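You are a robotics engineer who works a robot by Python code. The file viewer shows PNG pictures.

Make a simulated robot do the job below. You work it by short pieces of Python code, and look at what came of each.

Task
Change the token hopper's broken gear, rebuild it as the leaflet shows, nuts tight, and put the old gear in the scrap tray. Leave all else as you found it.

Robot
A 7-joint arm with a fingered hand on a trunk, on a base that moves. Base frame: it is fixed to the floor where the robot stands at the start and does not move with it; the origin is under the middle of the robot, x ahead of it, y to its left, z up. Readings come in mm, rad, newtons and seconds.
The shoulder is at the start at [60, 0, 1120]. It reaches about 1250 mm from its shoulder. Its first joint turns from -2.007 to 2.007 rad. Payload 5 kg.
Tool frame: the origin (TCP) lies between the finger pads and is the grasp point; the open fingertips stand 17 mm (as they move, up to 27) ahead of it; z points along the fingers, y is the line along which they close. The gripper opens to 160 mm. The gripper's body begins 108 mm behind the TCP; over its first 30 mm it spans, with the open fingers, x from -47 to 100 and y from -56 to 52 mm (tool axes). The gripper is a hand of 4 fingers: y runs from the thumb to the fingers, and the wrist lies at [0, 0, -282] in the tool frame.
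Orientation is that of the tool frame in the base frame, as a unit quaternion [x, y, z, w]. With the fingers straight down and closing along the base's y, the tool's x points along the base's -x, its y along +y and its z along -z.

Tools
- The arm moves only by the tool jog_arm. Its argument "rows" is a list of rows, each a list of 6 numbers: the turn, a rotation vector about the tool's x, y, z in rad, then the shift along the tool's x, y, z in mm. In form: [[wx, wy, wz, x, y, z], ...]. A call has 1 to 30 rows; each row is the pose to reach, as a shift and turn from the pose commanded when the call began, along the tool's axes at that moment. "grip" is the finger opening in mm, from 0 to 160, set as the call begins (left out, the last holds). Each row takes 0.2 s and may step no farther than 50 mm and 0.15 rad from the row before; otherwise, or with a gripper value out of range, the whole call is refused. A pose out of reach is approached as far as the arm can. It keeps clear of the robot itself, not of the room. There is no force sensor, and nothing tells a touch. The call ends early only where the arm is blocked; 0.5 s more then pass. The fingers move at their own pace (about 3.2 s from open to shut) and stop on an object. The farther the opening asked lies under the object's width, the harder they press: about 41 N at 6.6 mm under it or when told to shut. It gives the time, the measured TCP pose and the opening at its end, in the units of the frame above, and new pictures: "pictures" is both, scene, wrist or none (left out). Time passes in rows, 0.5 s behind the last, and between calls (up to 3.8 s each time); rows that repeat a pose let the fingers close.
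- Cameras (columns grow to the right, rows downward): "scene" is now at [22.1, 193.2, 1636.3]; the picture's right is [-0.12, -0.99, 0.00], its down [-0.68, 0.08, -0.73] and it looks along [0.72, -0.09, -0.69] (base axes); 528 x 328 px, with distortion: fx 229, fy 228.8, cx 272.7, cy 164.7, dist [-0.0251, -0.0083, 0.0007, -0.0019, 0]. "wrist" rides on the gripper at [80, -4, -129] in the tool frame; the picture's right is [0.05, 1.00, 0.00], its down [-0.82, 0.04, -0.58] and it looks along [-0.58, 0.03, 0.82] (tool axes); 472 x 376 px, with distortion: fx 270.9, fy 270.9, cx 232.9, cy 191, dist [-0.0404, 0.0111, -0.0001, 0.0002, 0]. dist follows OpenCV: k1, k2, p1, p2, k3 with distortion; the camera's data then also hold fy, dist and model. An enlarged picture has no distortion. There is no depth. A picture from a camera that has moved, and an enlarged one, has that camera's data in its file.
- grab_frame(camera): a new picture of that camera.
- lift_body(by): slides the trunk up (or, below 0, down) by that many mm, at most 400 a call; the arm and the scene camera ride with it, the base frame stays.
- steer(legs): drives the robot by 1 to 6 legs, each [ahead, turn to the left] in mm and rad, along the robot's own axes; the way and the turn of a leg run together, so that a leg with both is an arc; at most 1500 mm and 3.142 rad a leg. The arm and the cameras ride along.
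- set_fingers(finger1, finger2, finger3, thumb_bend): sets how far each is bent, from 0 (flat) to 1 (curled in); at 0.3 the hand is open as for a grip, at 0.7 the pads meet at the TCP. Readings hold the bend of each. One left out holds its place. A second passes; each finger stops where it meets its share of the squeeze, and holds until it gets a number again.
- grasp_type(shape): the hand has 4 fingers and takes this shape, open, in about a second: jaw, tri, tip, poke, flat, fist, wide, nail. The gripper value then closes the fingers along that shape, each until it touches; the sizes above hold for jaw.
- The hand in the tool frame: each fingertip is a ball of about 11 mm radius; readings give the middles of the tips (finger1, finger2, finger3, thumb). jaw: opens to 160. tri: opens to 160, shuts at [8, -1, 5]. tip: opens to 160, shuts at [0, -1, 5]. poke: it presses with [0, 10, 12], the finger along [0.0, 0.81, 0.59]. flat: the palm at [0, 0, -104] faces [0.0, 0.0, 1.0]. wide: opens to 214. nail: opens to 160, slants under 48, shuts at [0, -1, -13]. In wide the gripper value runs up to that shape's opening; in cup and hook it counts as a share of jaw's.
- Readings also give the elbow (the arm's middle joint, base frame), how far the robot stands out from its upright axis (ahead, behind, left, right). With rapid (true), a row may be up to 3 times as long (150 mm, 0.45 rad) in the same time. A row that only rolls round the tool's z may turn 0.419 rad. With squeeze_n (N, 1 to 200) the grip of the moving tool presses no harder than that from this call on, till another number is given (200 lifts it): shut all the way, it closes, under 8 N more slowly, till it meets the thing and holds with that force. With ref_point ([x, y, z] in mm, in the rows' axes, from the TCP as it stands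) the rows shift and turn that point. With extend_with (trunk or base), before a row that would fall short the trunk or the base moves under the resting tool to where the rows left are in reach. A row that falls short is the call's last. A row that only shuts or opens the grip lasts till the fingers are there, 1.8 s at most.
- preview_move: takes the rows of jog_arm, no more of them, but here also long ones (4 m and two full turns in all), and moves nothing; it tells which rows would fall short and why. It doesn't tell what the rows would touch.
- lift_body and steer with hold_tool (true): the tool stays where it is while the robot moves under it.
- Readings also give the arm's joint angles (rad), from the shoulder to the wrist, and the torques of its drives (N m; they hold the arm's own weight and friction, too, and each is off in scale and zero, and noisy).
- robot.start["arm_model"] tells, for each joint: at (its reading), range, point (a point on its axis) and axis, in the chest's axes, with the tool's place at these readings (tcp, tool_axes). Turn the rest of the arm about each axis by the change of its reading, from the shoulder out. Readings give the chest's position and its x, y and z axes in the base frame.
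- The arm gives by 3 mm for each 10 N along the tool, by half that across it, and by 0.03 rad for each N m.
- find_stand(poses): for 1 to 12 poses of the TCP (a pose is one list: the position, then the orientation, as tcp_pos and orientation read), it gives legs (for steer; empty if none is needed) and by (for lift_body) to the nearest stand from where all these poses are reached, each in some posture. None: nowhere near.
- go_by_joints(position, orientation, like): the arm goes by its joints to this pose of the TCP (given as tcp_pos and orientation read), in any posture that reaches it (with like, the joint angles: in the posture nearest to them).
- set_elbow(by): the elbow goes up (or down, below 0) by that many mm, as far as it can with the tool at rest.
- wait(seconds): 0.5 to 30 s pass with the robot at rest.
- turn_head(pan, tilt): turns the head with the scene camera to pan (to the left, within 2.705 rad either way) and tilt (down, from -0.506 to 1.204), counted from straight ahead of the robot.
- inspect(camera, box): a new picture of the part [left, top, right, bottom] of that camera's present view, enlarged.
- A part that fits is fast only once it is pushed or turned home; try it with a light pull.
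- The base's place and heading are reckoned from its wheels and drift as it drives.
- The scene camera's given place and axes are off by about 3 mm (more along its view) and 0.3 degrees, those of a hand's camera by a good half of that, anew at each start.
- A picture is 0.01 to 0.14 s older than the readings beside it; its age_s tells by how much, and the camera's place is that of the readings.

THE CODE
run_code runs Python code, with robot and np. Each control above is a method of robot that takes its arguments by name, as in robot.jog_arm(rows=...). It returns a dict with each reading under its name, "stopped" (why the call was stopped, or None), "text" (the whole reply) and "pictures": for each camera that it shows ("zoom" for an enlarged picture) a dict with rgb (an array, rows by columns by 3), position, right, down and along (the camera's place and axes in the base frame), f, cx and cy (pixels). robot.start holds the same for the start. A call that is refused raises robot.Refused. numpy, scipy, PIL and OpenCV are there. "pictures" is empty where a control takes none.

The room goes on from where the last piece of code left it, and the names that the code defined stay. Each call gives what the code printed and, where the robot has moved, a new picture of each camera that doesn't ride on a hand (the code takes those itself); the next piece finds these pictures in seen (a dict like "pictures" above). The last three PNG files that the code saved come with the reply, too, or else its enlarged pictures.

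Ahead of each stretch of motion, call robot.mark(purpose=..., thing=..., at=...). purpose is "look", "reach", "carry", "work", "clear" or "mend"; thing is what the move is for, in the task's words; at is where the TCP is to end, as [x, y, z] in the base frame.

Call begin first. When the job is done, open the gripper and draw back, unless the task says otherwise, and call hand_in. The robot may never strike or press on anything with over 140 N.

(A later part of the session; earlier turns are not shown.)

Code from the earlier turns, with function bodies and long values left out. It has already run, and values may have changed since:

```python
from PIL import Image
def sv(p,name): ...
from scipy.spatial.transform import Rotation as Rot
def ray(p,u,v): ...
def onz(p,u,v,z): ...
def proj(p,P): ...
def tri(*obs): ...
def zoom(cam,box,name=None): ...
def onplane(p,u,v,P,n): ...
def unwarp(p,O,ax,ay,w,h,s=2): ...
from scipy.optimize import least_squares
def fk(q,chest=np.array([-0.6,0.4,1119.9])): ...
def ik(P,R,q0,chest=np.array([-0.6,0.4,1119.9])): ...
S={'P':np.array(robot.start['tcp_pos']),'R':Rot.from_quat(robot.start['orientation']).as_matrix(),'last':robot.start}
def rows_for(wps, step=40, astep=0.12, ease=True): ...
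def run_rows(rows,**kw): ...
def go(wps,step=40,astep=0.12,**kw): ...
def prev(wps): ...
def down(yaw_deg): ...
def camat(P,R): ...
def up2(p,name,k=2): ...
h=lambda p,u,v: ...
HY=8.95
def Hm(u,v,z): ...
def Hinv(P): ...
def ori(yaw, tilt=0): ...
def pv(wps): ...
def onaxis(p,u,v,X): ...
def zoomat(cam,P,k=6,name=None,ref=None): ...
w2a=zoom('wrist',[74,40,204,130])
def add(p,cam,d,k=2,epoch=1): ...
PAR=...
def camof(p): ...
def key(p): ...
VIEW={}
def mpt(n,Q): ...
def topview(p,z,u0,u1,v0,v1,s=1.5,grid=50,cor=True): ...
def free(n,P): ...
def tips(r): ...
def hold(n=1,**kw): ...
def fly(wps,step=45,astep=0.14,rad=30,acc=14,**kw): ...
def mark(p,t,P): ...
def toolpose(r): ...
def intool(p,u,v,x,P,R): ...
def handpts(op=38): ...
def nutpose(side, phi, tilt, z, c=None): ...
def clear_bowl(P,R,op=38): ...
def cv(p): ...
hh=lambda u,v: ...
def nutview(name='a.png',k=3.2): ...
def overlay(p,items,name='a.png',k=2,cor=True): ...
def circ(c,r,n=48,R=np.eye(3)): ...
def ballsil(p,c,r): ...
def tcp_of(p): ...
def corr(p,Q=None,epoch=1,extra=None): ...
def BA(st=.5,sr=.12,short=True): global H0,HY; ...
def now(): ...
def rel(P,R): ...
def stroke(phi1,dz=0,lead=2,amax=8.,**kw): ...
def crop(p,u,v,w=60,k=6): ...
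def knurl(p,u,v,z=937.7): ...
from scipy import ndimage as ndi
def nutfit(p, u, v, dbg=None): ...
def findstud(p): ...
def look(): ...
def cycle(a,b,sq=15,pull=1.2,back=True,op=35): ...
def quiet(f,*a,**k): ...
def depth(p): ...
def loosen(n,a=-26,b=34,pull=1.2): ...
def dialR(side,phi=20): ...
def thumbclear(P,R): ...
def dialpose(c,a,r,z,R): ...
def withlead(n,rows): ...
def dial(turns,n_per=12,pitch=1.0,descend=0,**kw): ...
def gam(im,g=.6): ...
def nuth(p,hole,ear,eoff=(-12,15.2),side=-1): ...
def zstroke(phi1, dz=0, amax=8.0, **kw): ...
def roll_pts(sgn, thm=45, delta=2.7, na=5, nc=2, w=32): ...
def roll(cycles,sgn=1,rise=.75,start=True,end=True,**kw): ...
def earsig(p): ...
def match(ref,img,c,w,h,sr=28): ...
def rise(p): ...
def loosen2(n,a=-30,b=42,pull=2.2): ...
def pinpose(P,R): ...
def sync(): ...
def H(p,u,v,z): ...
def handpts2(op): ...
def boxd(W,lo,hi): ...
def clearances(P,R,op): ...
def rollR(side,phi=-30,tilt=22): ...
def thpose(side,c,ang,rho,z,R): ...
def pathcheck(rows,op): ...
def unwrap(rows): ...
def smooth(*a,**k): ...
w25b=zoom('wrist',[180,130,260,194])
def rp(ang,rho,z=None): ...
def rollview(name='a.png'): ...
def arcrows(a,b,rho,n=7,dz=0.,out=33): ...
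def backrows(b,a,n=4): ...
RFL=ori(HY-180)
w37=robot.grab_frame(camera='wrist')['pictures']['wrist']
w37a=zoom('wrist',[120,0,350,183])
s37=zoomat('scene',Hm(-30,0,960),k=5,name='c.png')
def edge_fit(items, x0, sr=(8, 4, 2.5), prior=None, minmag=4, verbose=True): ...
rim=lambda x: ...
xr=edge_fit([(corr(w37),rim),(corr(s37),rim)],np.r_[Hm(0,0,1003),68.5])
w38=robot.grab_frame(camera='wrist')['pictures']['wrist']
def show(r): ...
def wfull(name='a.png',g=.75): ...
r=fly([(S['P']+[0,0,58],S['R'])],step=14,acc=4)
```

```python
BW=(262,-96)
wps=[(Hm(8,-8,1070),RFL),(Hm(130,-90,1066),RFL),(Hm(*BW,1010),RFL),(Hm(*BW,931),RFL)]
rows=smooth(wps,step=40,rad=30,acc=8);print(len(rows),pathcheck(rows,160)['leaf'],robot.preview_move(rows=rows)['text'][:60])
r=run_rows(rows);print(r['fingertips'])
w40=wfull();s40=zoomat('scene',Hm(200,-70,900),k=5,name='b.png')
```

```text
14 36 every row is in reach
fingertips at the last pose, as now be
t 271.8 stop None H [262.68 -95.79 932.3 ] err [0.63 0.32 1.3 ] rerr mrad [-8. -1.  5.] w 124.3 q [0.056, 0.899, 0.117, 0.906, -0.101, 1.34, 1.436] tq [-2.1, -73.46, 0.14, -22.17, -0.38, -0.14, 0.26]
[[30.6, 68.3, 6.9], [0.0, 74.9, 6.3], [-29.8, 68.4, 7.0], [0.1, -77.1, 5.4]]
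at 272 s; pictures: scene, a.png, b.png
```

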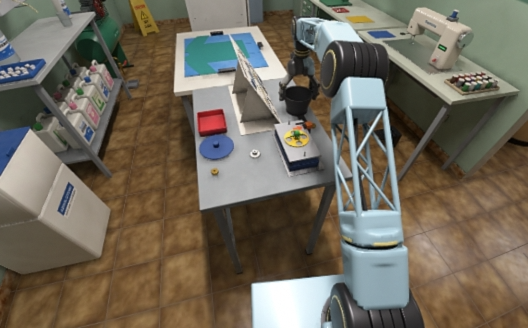

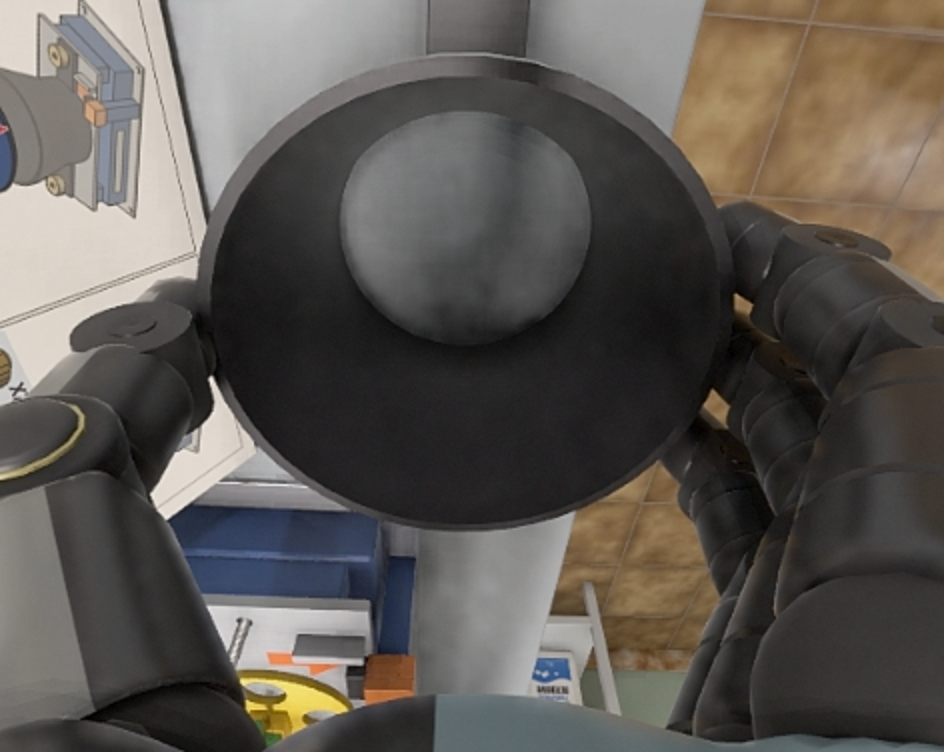

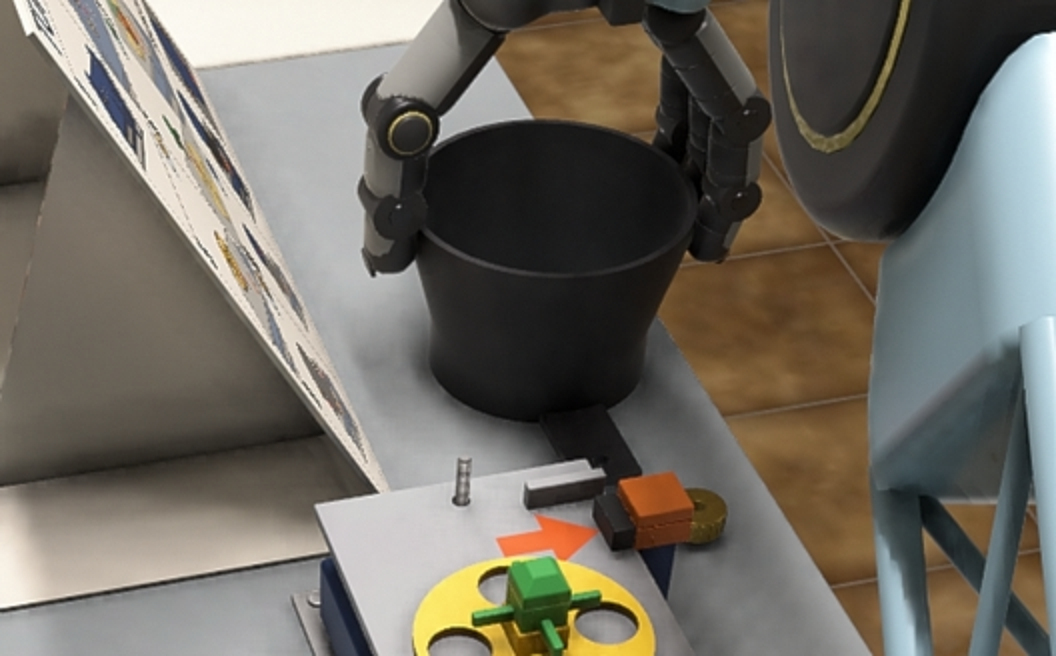

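```python
r=go([(S['P']+[0,0,-2.5],S['R'])],step=1.5)
BOWL1=(S['P'].copy(),S['R'].copy())
mark('clear','bowl',S['P']+[0,0,55])
r=hold(2,grip=156);print(r['fingertips'])
w41=wfull()
r=fly([(S['P']+[0,0,55],S['R'])],step=25,acc=12)
r=robot.grasp_type(shape='tip');S['last']=r
w42=wfull('b.png');s42=zoomat('scene',Hm(200,-70,900),k=5,name='c.png')
```

```text
t 272.4 stop None H [263.43 -94.91 931.8 ] err [1.23 1.32 3.3 ] rerr mrad [-5. -6.  5.] w 124.3 q [0.058, 0.897, 0.117, 0.913, -0.099, 1.332, 1.438] tq [-0.08, -68.68, 1.38, -21.63, -0.02, -0.1, 0.32]
t 274.2 stop None H [262.43 -94.84 929.5 ] err [0.23 1.22 1.  ] rerr mrad [-6. -2.  7.] w 156.6 q [0.056, 0.897, 0.117, 0.913, -0.099, 1.333, 1.438] tq [-1.32, -72.06, 1.5, -22.31, -0.31, -0.13, 0.15]
[[30.1, 88.8, 6.0], [0.2, 88.1, 5.4], [-29.7, 89.5, 6.3], [0.0, -90.5, 3.9]]
t 275.4 stop None H [262.2  -95.61 985.1 ] err [0.13 0.42 1.6 ] rerr mrad [-6. -2.  7.] w 156.6 q [0.051, 0.88, 0.112, 0.827, -0.093, 1.435, 1.431] tq [-2.23, -69.57, 1.71, -21.74, -0.18, -0.12, 0.43]
at 276 s; pictures: scene, a.png, b.png, c.png
```

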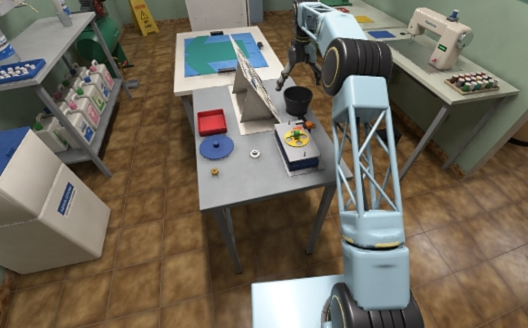

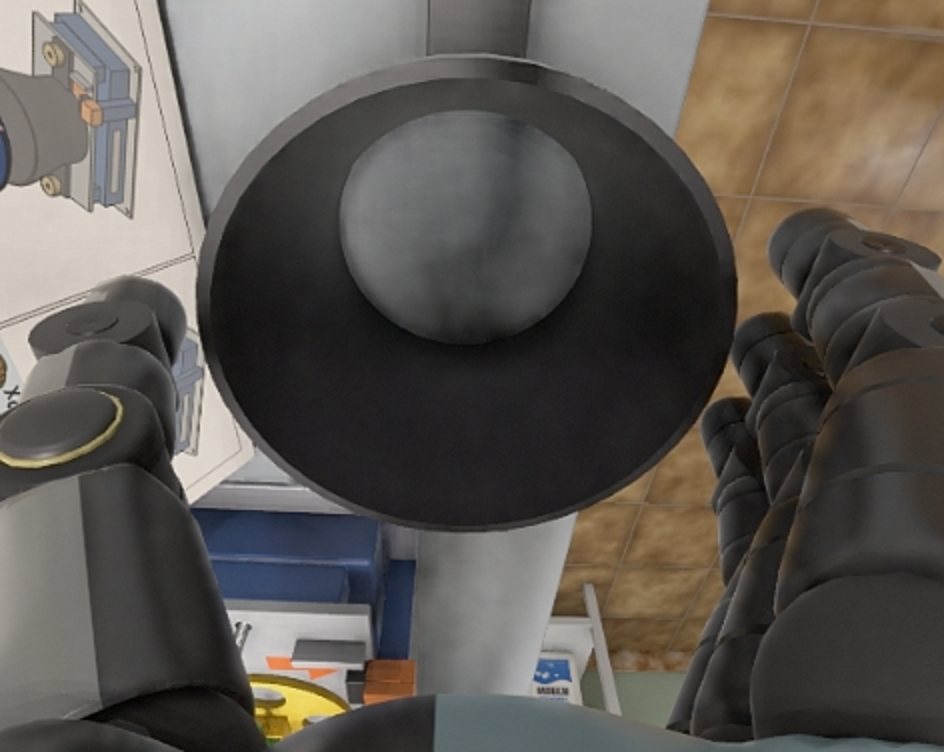

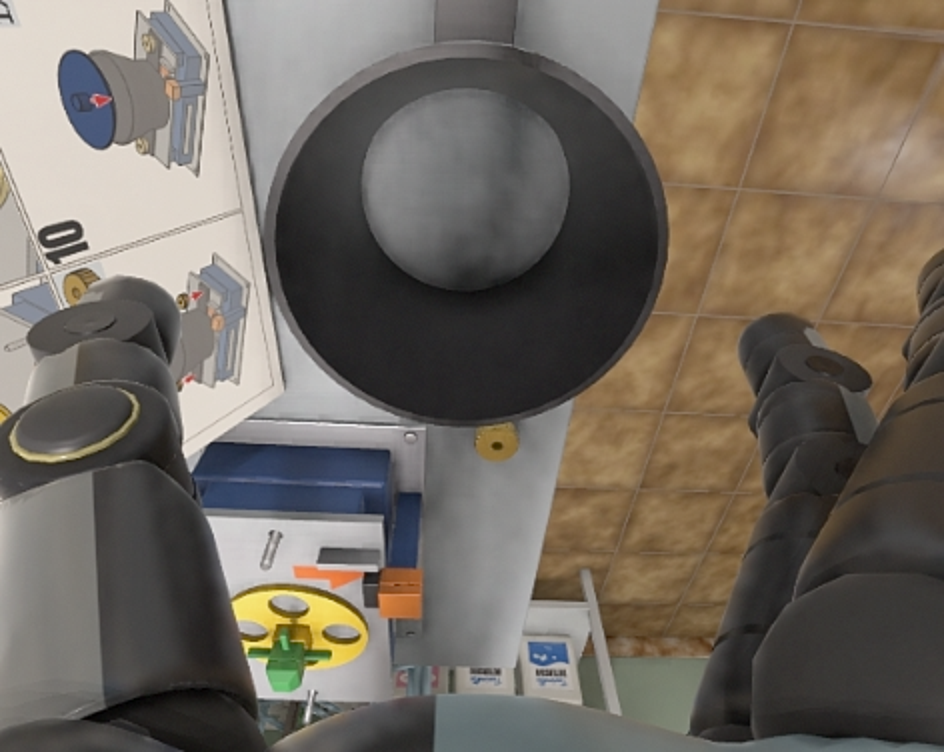

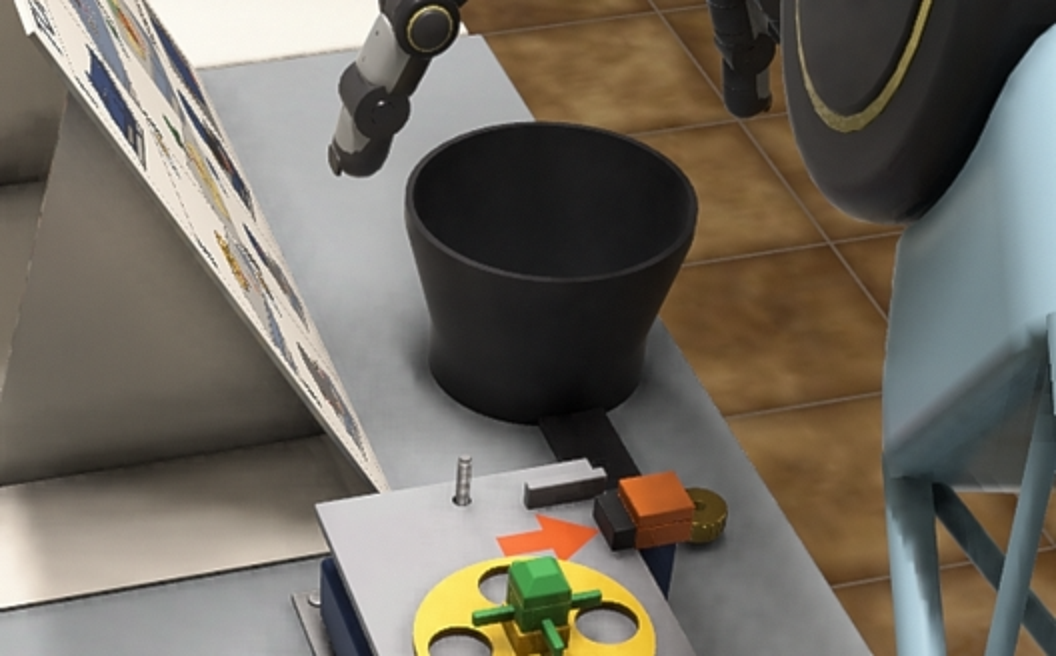

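```python
S['R']=Rot.from_rotvec(np.array([-6,-2,5.5])/1000).as_matrix()@S['R'];S['P']=S['P']+[0.3,0.5,0.7]
RQ=ori(HY-90);SEN=(55,-72.7)
Pg,_=pinpose(Hm(*SEN,935.5),RQ);mark('reach','orange block',Pg)
wps=[(Hm(150,-90,1020),ori(HY-140)),(Pg+[0,0,65],RQ),(Pg+[0,0,28],RQ)]
rows=smooth(wps,step=40,astep=.14,rad=25,acc=14);print(len(rows),pathcheck(rows,160)['leaf'])
r=run_rows(rows,grip=38,squeeze_n=40);print(tips(r))
w43=wfull();w43a=zoomat('wrist',Hm(*SEN,935),k=4,name='b.png');s43=zoomat('scene',Hm(20,-30,940),k=6,name='c.png')
```

```text
14 62
t 279.6 stop None H [ 56.57 -70.89 969.8 ] err [0.26 1.88 1.3 ] rerr mrad [ 0. -3. -4.] w 38.1 q [0.389, 0.463, 0.485, 1.656, -0.236, 1.08, 0.002] tq [-1.14, -48.69, 3.05, -21.13, -0.37, -0.18, 0.32]
(array([-0.4, 29.2,  6.1]), array([ -0.4, -31.8,   3.9]), array([-0.4, -1.3,  5. ]))
at 280 s; pictures: scene, a.png, b.png, c.png
```

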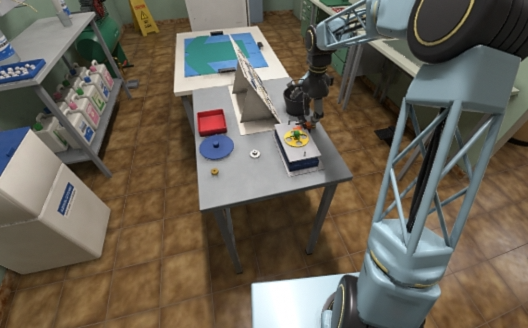

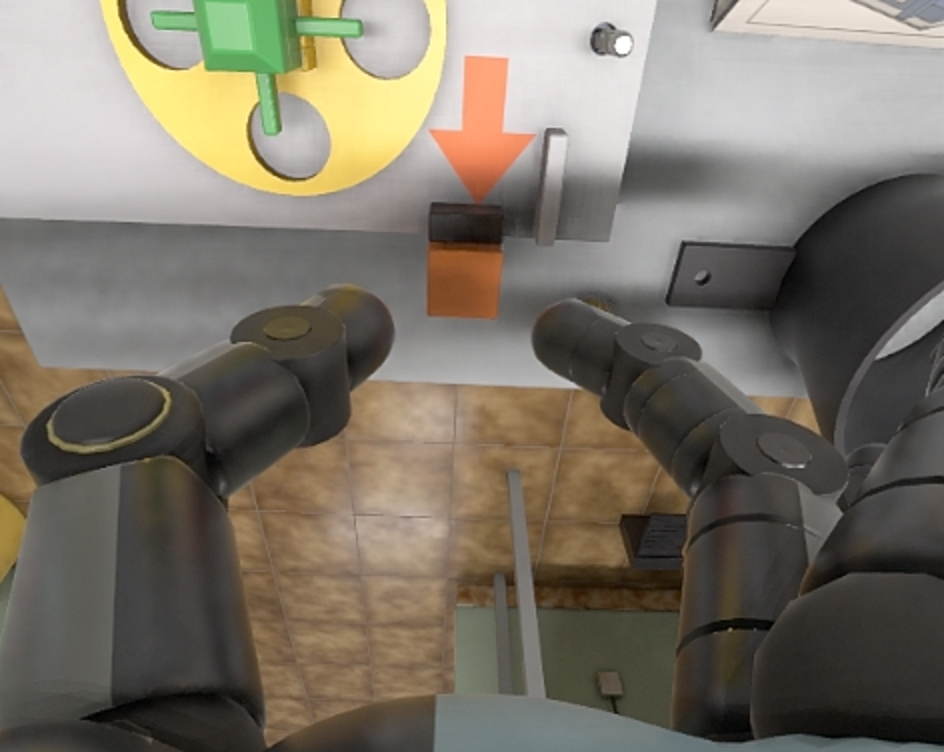

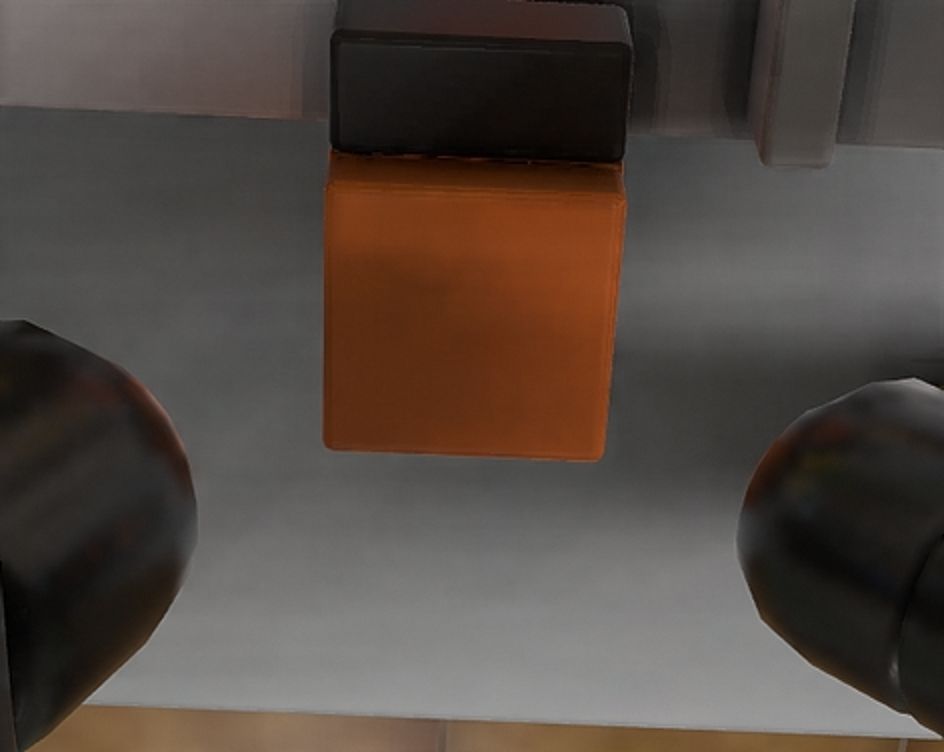

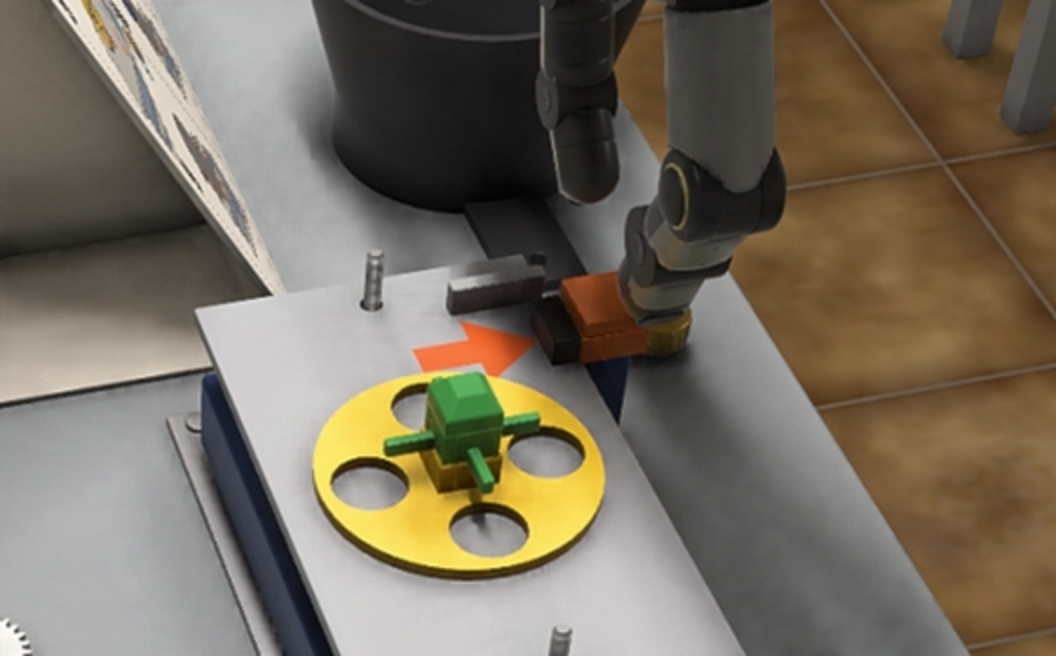

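```python
for n,(u,v) in dict(k00=(43.5,-84),k01=(43.5,-61),k10=(66.5,-84),k11=(66.5,-61)).items(): free(n,Hm(u,v,941))
add(w43a,'w',dict(k01=(327,186),k11=(626,196),k00=(324,448),k10=(604,462)))
add(w2a,'w',dict(k01=(373,240),k11=(376,403),k00=(216,222),k10=(224,393)))
add(w25b,'w',dict(k11=(200,450),k10=(562,386),k00=(677,596),k01=(341,646)))
add(w43,'w',dict(sF=(620,44)))
BA(st=.7)
K=np.array([Hinv(mpt(n,PAR)) for n in('k00','k01','k10','k11')]);print(K,K.mean(0))
SENP=np.mean([mpt(n,PAR) for n in('k00','k01','k10','k11')],0)
print('true tcp - commanded',tcp_of(w43a)[0]+VIEW[key(w43a)][:3]-S['P'])
```

```text
x=520.44±0.39, y=41.55±0.44, yaw=9.47±0.12, zb=853.65±0.76, bl=121.97±0.35, bw=72.62±0.22, ol=114.32±0.34, ow=63.19±0.20, zo=855.17±0.75, dl=105.26±0.31, dw=59.70±0.18, zd=916.05±0.65, du=-0.26±0.11, dv=0.26±0.12, da=-0.19±0.06, su=92.30±0.30, zs=938.06±0.65, ku=-0.15±0.30, kv=-0.11±0.30, zk=1029.26±0.69, wtx=0.02±0.50, wrx=-0.03±0.09, wty=1.48±0.48, wry=-0.00±0.10, wtz=2.27±0.80, wrz=-0.06±0.09, stx=-1.51±1.83, srx=0.35±0.12, sty=-4.77±1.86, sry=-0.06±0.12, stz=-5.87±2.67, srz=-0.43±0.12, ex=0.47±0.87, ey=-1.17±1.23, ea=0.06±0.10, bv=-7.00±0.18, gear.x=513.92±0.80, gear.y=203.86±0.78, gear.z=869.78±1.07, lfoot.x=633.65±1.74, lfoot.y=258.98±1.02, lfoot.z=851.69±1.89, k00.x=576.65±0.41, k00.y=-32.13±0.44, k00.z=934.58±0.68, k01.x=572.87±0.41, k01.y=-9.01±0.43, k01.z=934.62±0.68, k10.x=600.16±0.42, k10.y=-28.27±0.45, k10.z=934.59±0.67, k11.x=596.08±0.41, k11.y=-5.09±0.45, k11.z=934.49±0.67
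rms 0.47 [('bNL', [0.1, 1.7]), ('oNR', [1.5, 0.5])] hand [-1.81  0.19 -1.69 -0.11]
[[-0.04 -0.78 -0.18 -0.01 -0.02 -0.03]
 [ 0.58  0.79  0.5  -0.   -0.    0.  ]
 [-0.55 -1.48  0.48 -0.09  0.17 -0.03]
 [ 0.05  0.23 -0.33  0.03  0.   -0.05]]
[[ 43.32 -81.93 934.58]
 [ 43.39 -58.5  934.62]
 [ 67.15 -81.99 934.59]
 [ 66.94 -58.45 934.49]] [ 55.2  -70.21 934.57]
true tcp - commanded [-1.05  0.8   0.75]
at 280 s; pictures: none, as the robot has not moved
```

```python
S['P']=S['P']+[-0.6,1.0,0.8]
Pg,_=pinpose(Hm(55.2,-71.2,929.3),RQ)
r=fly([(Pg,RQ)],acc=9,grip=35);print(tips(r))
w44=nutview('a.png');print(tcp_of(w44)[0]-S['P'])
```

```text
t 280.7 stop None H [ 57.62 -70.08 935.4 ] err [1.21 1.34 1.1 ] rerr mrad [ 0. -3. -4.] w 34.7 q [0.377, 0.492, 0.471, 1.689, -0.251, 1.019, 0.014] tq [-1.43, -48.99, 4.52, -17.95, -0.37, -0.29, 0.33]
(array([ 0. , 28.5,  6.7]), array([  0.4, -30.3,   4.5]), array([ 0.2, -0.9,  5.6]))
[-0.31  0.91 -0.22]
at 281 s; pictures: scene, a.png
```

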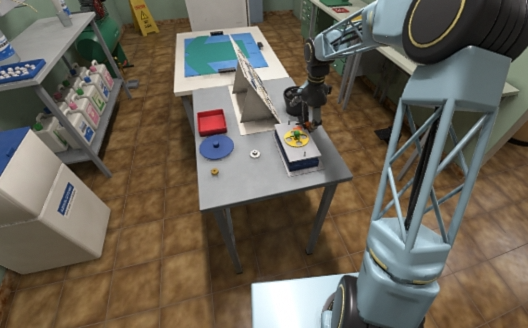

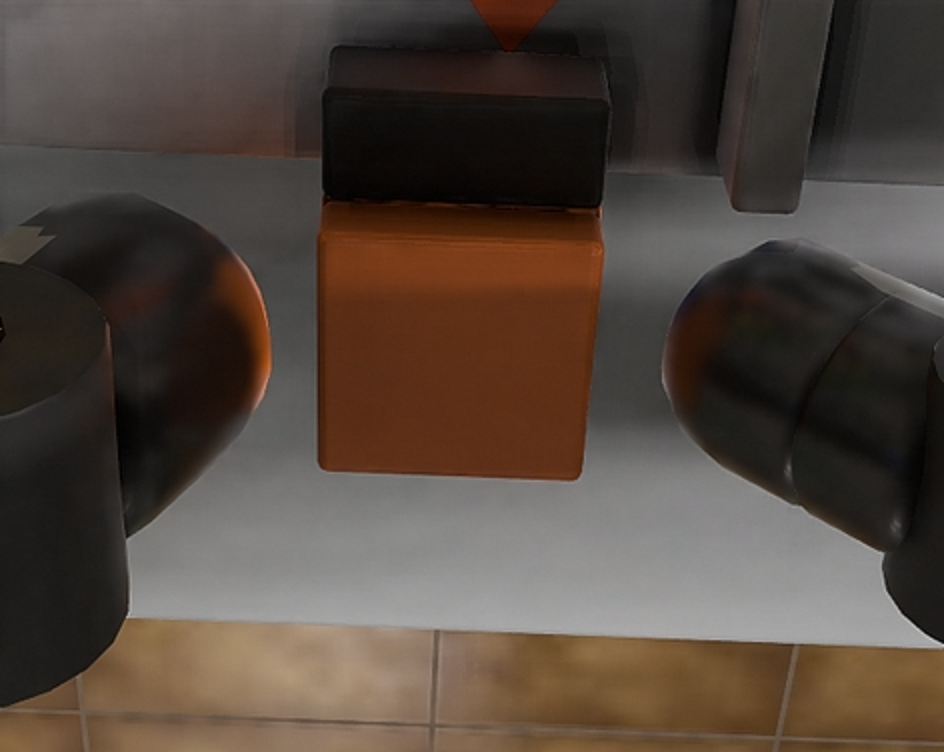

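```python
def fitpts(p,model,px,x0,k=2):
    # upright rigid body: x,y,z,yaw(deg) from picked pixels
    q=corr(p);px=(np.array(px,float)+.5)/k-.5;model=np.array(model,float)
    f=lambda x:(proj(q,Rot.from_euler('z',x[3],degrees=True).apply(model)+x[:3])-px).ravel()
    s=least_squares(f,x0);return s.x,np.abs(s.fun).max()
def intool_pt(p,X):
    P,R=tcp_of(p);return R.T@(X-P)
SQ=[(-11.8,-11.8,0),(-11.8,11.8,0),(11.8,-11.8,0),(11.8,11.8,0)]
x,e=fitpts(w44,SQ,[(318,469),(319,233),(581,480),(604,243)],np.r_[SENP,HY]);print(x,e,x[:3]-SENP,intool_pt(w44,x[:3]))
print(intool_pt(w44,onz(corr(w44),*hh(455,361),SENP[2])))
```

```text
[586.19 -16.54 933.92   9.48] 0.625396841139434 [-0.25  2.09 -0.65] [ 2.13 -0.76  0.16]
[ 2.56 -0.82 -0.48]
at 281 s; pictures: none, as the robot has not moved
```

```python
r=run_rows([rel(S['P']+S['R']@[1.3,0.2,0],S['R'])]*5,grip=0,squeeze_n=40);print(tips(r))
w45=nutview('a.png');SENGRIP=(S['P'].copy(),S['R'].copy())
mark('carry','orange block',Hm(10,-128,868))
r=go([(S['P']+[0,0,6],S['R'])],step=2);print(tips(r))
w46=nutview('b.png')
```

```text
t 282.2 stop None H [ 57.39 -70.25 934.  ] err [ 1.03 -0.18 -0.3 ] rerr mrad [ 2. -4. -4.] w 19.8 q [0.377, 0.492, 0.471, 1.693, -0.251, 1.014, 0.016] tq [-2.04, -52.28, 5.32, -22.59, -0.27, -0.74, 0.24]
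(array([ 0.4, 17.9,  5.1]), array([  0.3, -22.3,   2.9]), array([ 0.35, -2.2 ,  4.  ]))
t 283.2 stop None H [ 56.83 -69.95 941.3 ] err [0.43 0.02 1.  ] rerr mrad [ 2. -4. -4.] w 20.1 q [0.377, 0.485, 0.471, 1.686, -0.248, 1.028, 0.012] tq [-1.99, -48.87, 4.28, -20.76, -0.13, -0.21, 0.25]
(array([-0.4, 17.5,  6.4]), array([ -0.4, -21.1,   3.3]), array([-0.4 , -1.8 ,  4.85]))
at 283 s; pictures: scene, a.png, b.png
```

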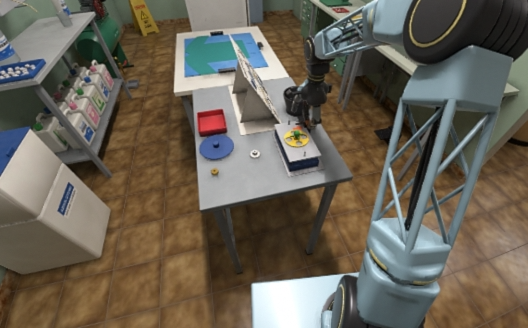

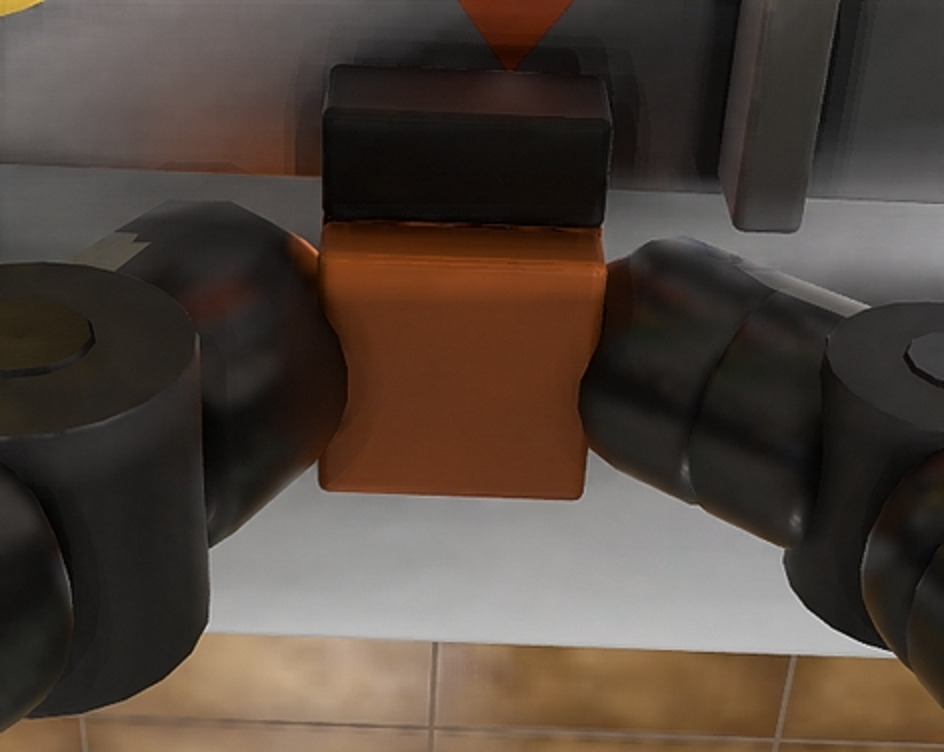

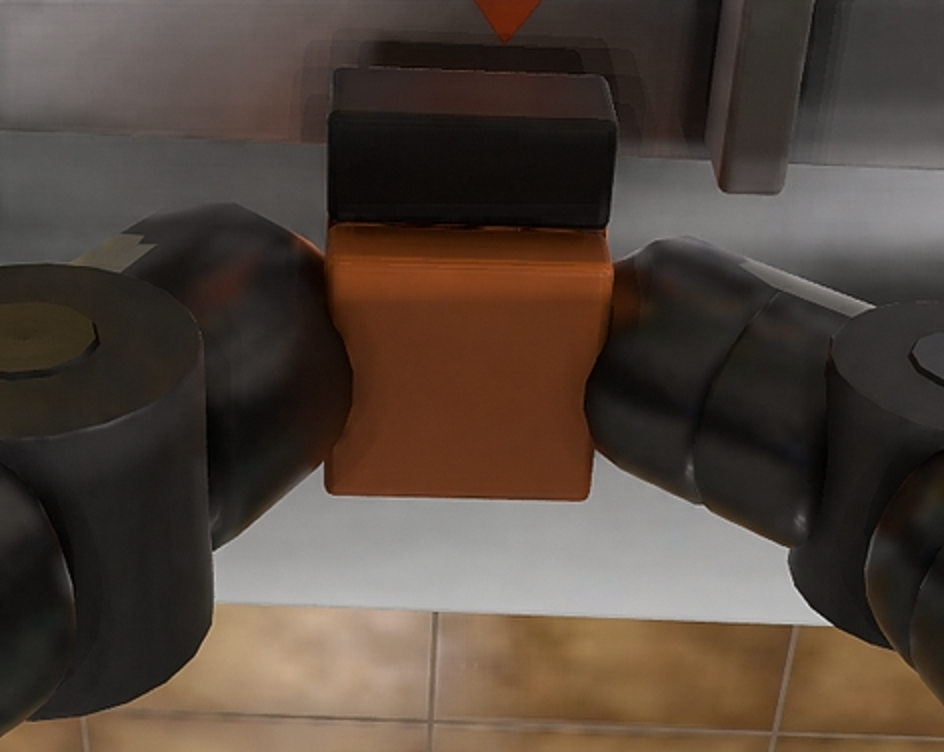

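```python
SPK=(5,-126)
Pd,_=pinpose(Hm(*SPK,864.6),RQ)
r=fly([(S['P']+[0,0,26],S['R']),(Pd+[0,0,92],RQ),(Pd,RQ)],step=30,rad=16,acc=6)
w47=wfull('b.png')
mark('clear','orange block',S['P']+[0,0,90])
r=hold(2,grip=38);print(tips(r))
w48=nutview('a.png');print(tcp_of(w48)[0]-S['P'])
```

```text
t 285.8 stop None H [   6.29 -125.6   869.  ] err [ 0.22  0.45 -0.6 ] rerr mrad [ 3. -3. -4.] w 20.1 q [0.422, 0.49, 0.379, 1.841, -0.229, 0.853, -0.096] tq [-0.49, -48.19, 4.05, -19.29, -0.19, -0.3, 0.33]
t 287.3 stop None H [   6.55 -125.84  869.3 ] err [ 0.52  0.25 -0.3 ] rerr mrad [ 3. -3. -4.] w 39.9 q [0.422, 0.489, 0.379, 1.841, -0.229, 0.852, -0.096] tq [0.51, -48.42, 3.63, -17.29, -0.28, -0.27, 0.32]
(array([-0.4, 30. ,  5.9]), array([  0. , -31.7,   4.4]), array([-0.2 , -0.85,  5.15]))
[-0.15  0.66 -0.33]
at 287 s; pictures: scene, b.png, a.png
```

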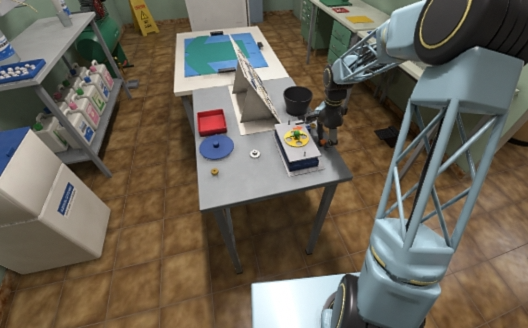

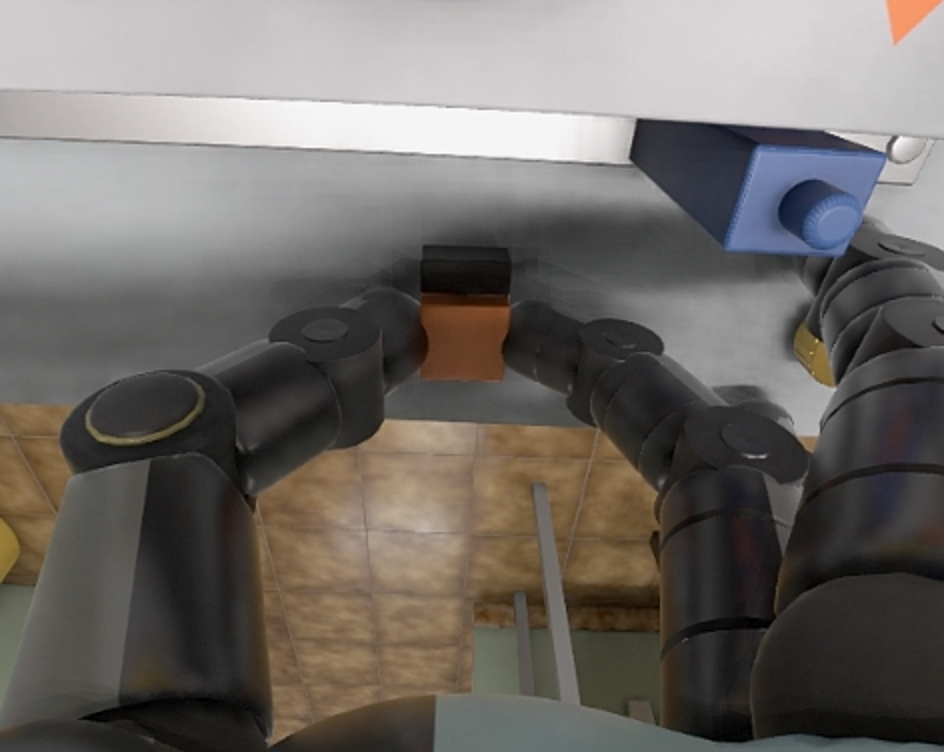

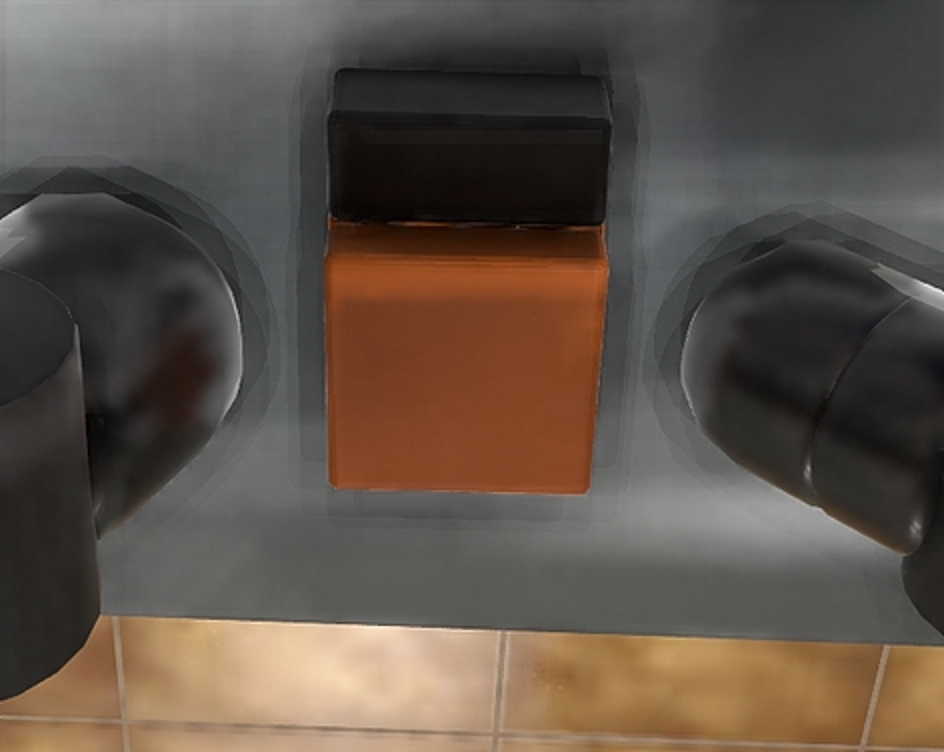

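```python
SENPARK=(S['P'].copy(),S['R'].copy())
w48b=zoom('wrist',[352,52,452,132]);up2(w48b,'c.png')
R0_=ori(HY)
mark('reach','green stirrer',Hm(0,0,958))
wps=[(S['P']+[0,0,110],S['R']),(Hm(0,-40,1015),ori(HY-35)),(Hm(0,0,1000),R0_)]
rows=smooth(wps,step=40,astep=.14,rad=25,acc=14);print(len(rows),pathcheck(rows,40))
r=run_rows(rows,grip=33)
w49=wfull(None);w49a=zoomat('wrist',Hm(0,0,940),k=3.5,name='a.png');s49=zoomat('scene',Hm(0,0,940),k=6,name='b.png');up2(w48b,'c.png')
```

```text
16 {'bowl': -64, 'leaf': 61, 'rib': 26, 'sens': 5, 'deck': 22}
t 291.0 stop None H [   2.7     0.61 1000.2 ] err [2.56 1.05 0.2 ] rerr mrad [ 2. -2. -1.] w 33.3 q [0.433, 0.33, 0.62, 1.796, -0.213, 1.082, -1.473] tq [-2.45, -38.37, 4.52, -20.85, -0.28, -0.13, 0.21]
at 291 s; pictures: scene, a.png, b.png, c.png
```

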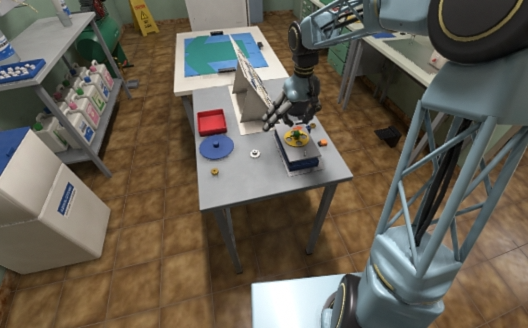

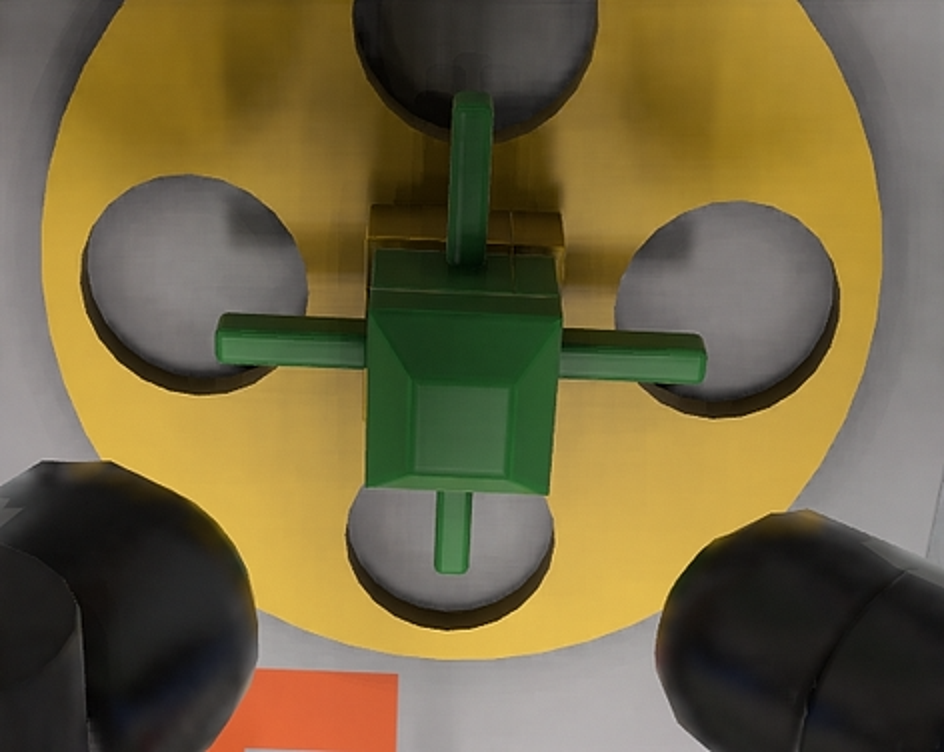

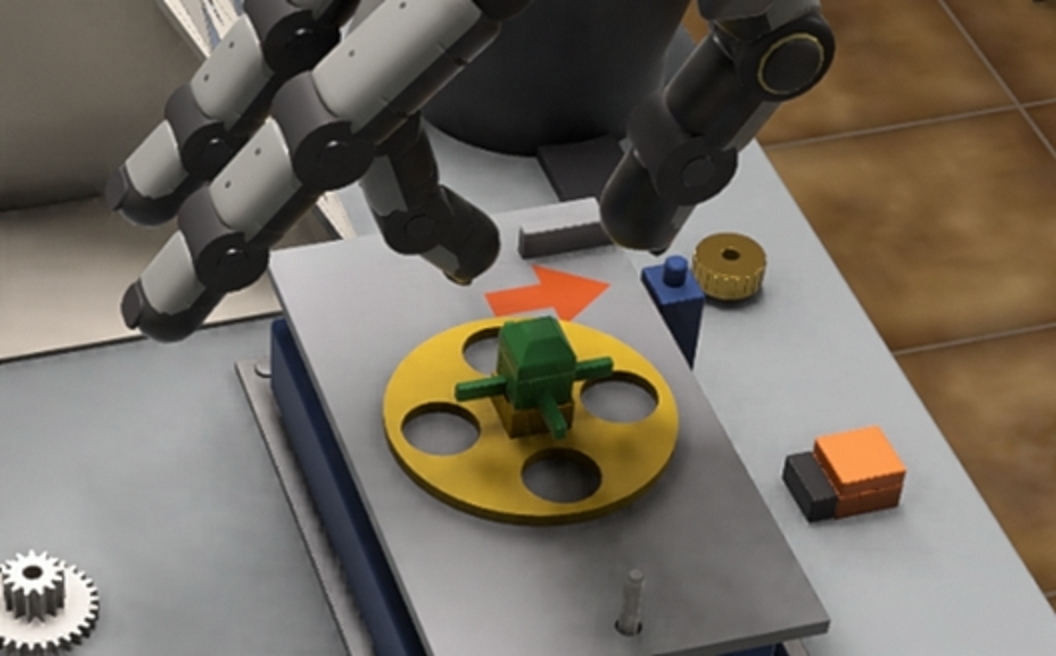

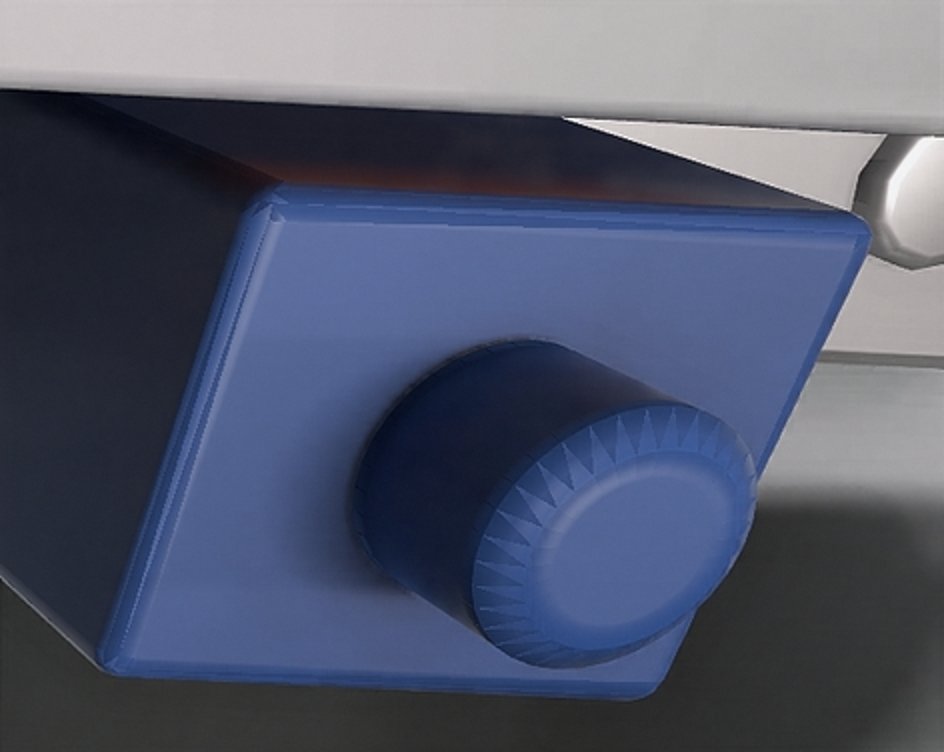

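```python
a_,b_=corr(w37a),corr(w49a)
F={'top++':((417,405),(549,494)),'top+-':((505,407),(365,486)),'top-+':((416,490),(560,318)),'top--':((500,493),(369,309)),'cap':((458,457),(461,427)),'arm+v':((347,427),(706,366)),'arm-v':((573,439),(216,348)),'hole+v':((334,400),(727,309)),'hole-v':((583,414),(194,284))}
TR={}
for n,(p1,p2) in F.items():
    X,e=tri((a_,*hh(*p1)),(b_,*hh(*p2)));TR[n]=X;print(n,Hinv(X),e)
ctr_=np.mean([TR[n] for n in F if n.startswith('top')],0);print(Hinv(ctr_))
for n,pp in dict(body_bot=(373,249),body_seam=(371,289)).items(): print(n,onaxis(b_,*hh(*pp),TR['top--']))
zdisc=(TR['hole+v'][2]+TR['hole-v'][2])/2
hb=onz(b_,*hh(371,206),zdisc);print('hub foot',Hinv(hb),Hinv(onz(b_,*hh(562,212),zdisc)),'hub top',onaxis(b_,*hh(368,238),hb))
d=TR['arm+v']-TR['arm-v'];print('yaw',np.degrees(np.arctan2(-d[0],d[1]))-HY)
print(tcp_of(w49a)[0]-S['P'])
pq=corr(w48b);print('peg',Hinv(tri((pq,*hh(632,552)),(corr(s49),*hh(674,264)))[0]),[Hinv(onz(pq,*hh(*a),916.6)) for a in[(272,200),(866,226),(110,668),(655,692)]])
```

```text
top++ [  9.9    9.57 950.83] [1.19, 1.19]
top+- [ 10.27  -9.37 950.21] [1.26, 1.26]
top-+ [ -8.87   9.2  950.56] [1.18, 1.18]
top-- [ -8.71  -9.55 950.3 ] [1.08, 1.08]
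cap [  0.76   0.17 955.67] [1.33, 1.33]
arm+v [  0.44  25.8  937.96] [0.98, 0.98]
arm-v [  0.69 -25.93 938.97] [1.04, 1.04]
hole+v [  1.    30.32 919.4 ] [1.09, 1.09]
hole-v [  0.96 -30.25 920.  ] [1.25, 1.25]
[  0.65  -0.04 950.47]
body_bot [513.52  29.33 933.75]
body_seam [513.5   29.6  945.29]
hub foot [ -8.76 -11.7  919.7 ] [ -9.18   9.45 919.7 ] hub top [513.72  28.68 930.16]
yaw 0.27803052290164487
[ 1.75 -1.22  0.07]
peg [ 56.61 -70.47 922.99] [array([ 45.42, -61.71, 916.6 ]), array([ 64.26, -61.56, 916.6 ]), array([ 45.37, -76.8 , 916.6 ]), array([ 64.64, -76.75, 916.6 ])]
at 291 s; pictures: none, as the robot has not moved
```

```python
RD=ori(HY-45)
AG=onz(b_,*hh(461,427),955.7);print(Hinv(AG),intool_pt(w49a,AG))
Pg,_=pinpose(Hm(0,0,945),RD)
r=fly([(Pg+[0,0,22],RD),(Pg,RD)],rad=8,acc=9,grip=40);print(tips(r))
w50=nutview('a.png');print(tcp_of(w50)[0]-S['P'])
```

```text
[  0.81  -1.16 955.7 ] [ 0.86  0.37 44.37]
t 293.5 stop None H [  1.02   0.89 951.3 ] err [0.28 0.24 1.3 ] rerr mrad [-0.  0. -4.] w 40.8 q [0.295, 0.353, 0.452, 1.852, -0.18, 0.981, -0.716] tq [-0.78, -40.43, 4.1, -20.07, -0.24, -0.18, 0.12]
(array([ 0.6, 29.9,  6.4]), array([  0.3, -33.7,   3.5]), array([ 0.45, -1.9 ,  4.95]))
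[-1.53 -0.94  0.19]
at 293 s; pictures: scene, a.png
```

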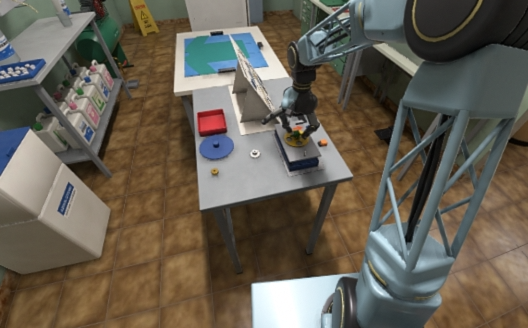

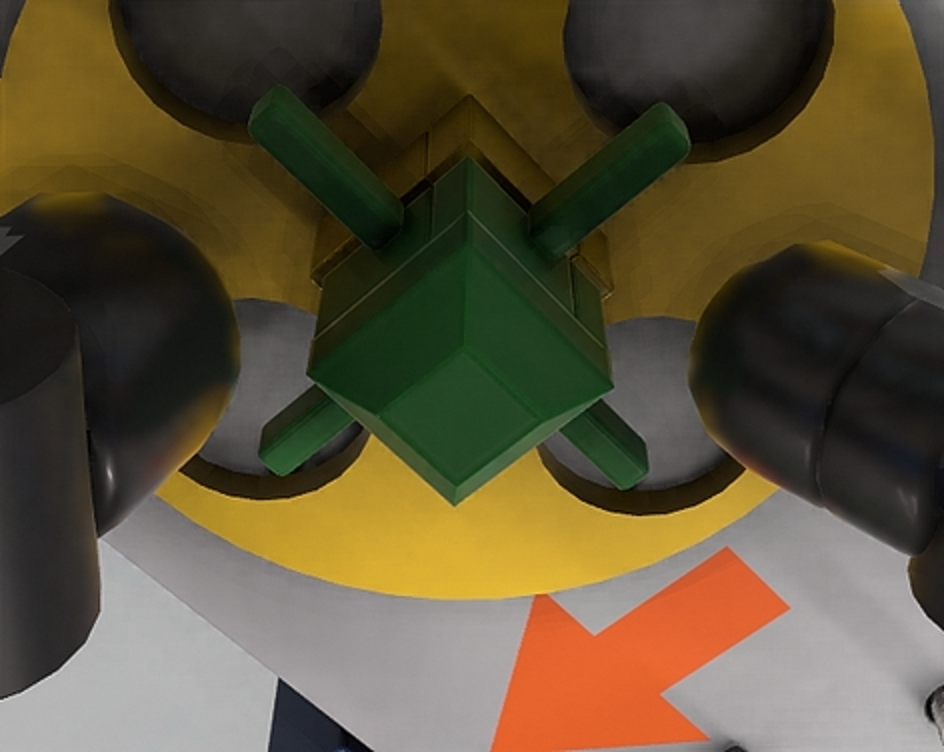

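```python
SA=[(-9.4,-9.4,0),(-9.4,9.4,0),(9.4,-9.4,0),(9.4,9.4,0)]
x,e=fitpts(w50,SA,[(307,374),(468,237),(455,506),(614,389)],np.r_[Hm(0,0,950.5),HY]);print(Hinv(x[:3]),x[3]-HY,e,intool_pt(w50,x[:3]))
print(intool_pt(w50,onz(corr(w50),*hh(460.5,381.5),950.5)))
```

```text
[ -2.08   0.82 951.79] -0.13936935998311561 1.4092623532548316 [ 1.36 -0.24 -1.6 ]
[ 0.42 -0.24 -0.31]
at 293 s; pictures: none, as the robot has not moved
```

```python
r=run_rows([rel(S['P']+S['R']@[0.7,0,0],S['R'])]*5,grip=0,squeeze_n=30);print(tips(r))
w51=nutview('a.png');AGGRIP=(S['P'].copy(),S['R'].copy())
mark('carry','green stirrer',Hm(-50,165,868))
r=go([(S['P']+[0,0,7],S['R'])],step=2.4);print(tips(r))
w52=nutview('b.png');s52=zoomat('scene',Hm(0,0,940),k=6,name='c.png')
```

```text
t 295.5 stop None H [  1.58   1.81 950.2 ] err [1.25 0.83 0.2 ] rerr mrad [-0.  0. -2.] w 23.5 q [0.295, 0.353, 0.452, 1.852, -0.18, 0.979, -0.716] tq [-1.65, -42.11, 4.05, -19.63, -0.22, -0.16, 0.3]
(array([ 0. , 21.1,  4.5]), array([  0. , -21.1,   3.3]), array([0. , 0. , 3.9]))
t 296.4 stop None H [  0.13   0.43 956.8 ] err [ 0.05 -0.77 -0.2 ] rerr mrad [-0.  0. -2.] w 23.5 q [0.297, 0.346, 0.454, 1.845, -0.176, 0.991, -0.719] tq [-1.63, -41.54, 3.41, -20.24, -0.08, -0.26, 0.4]
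(array([ 0. , 21.1,  4.5]), array([  0. , -21.1,   3.3]), array([0. , 0. , 3.9]))
at 296 s; pictures: scene, a.png, b.png, c.png
```

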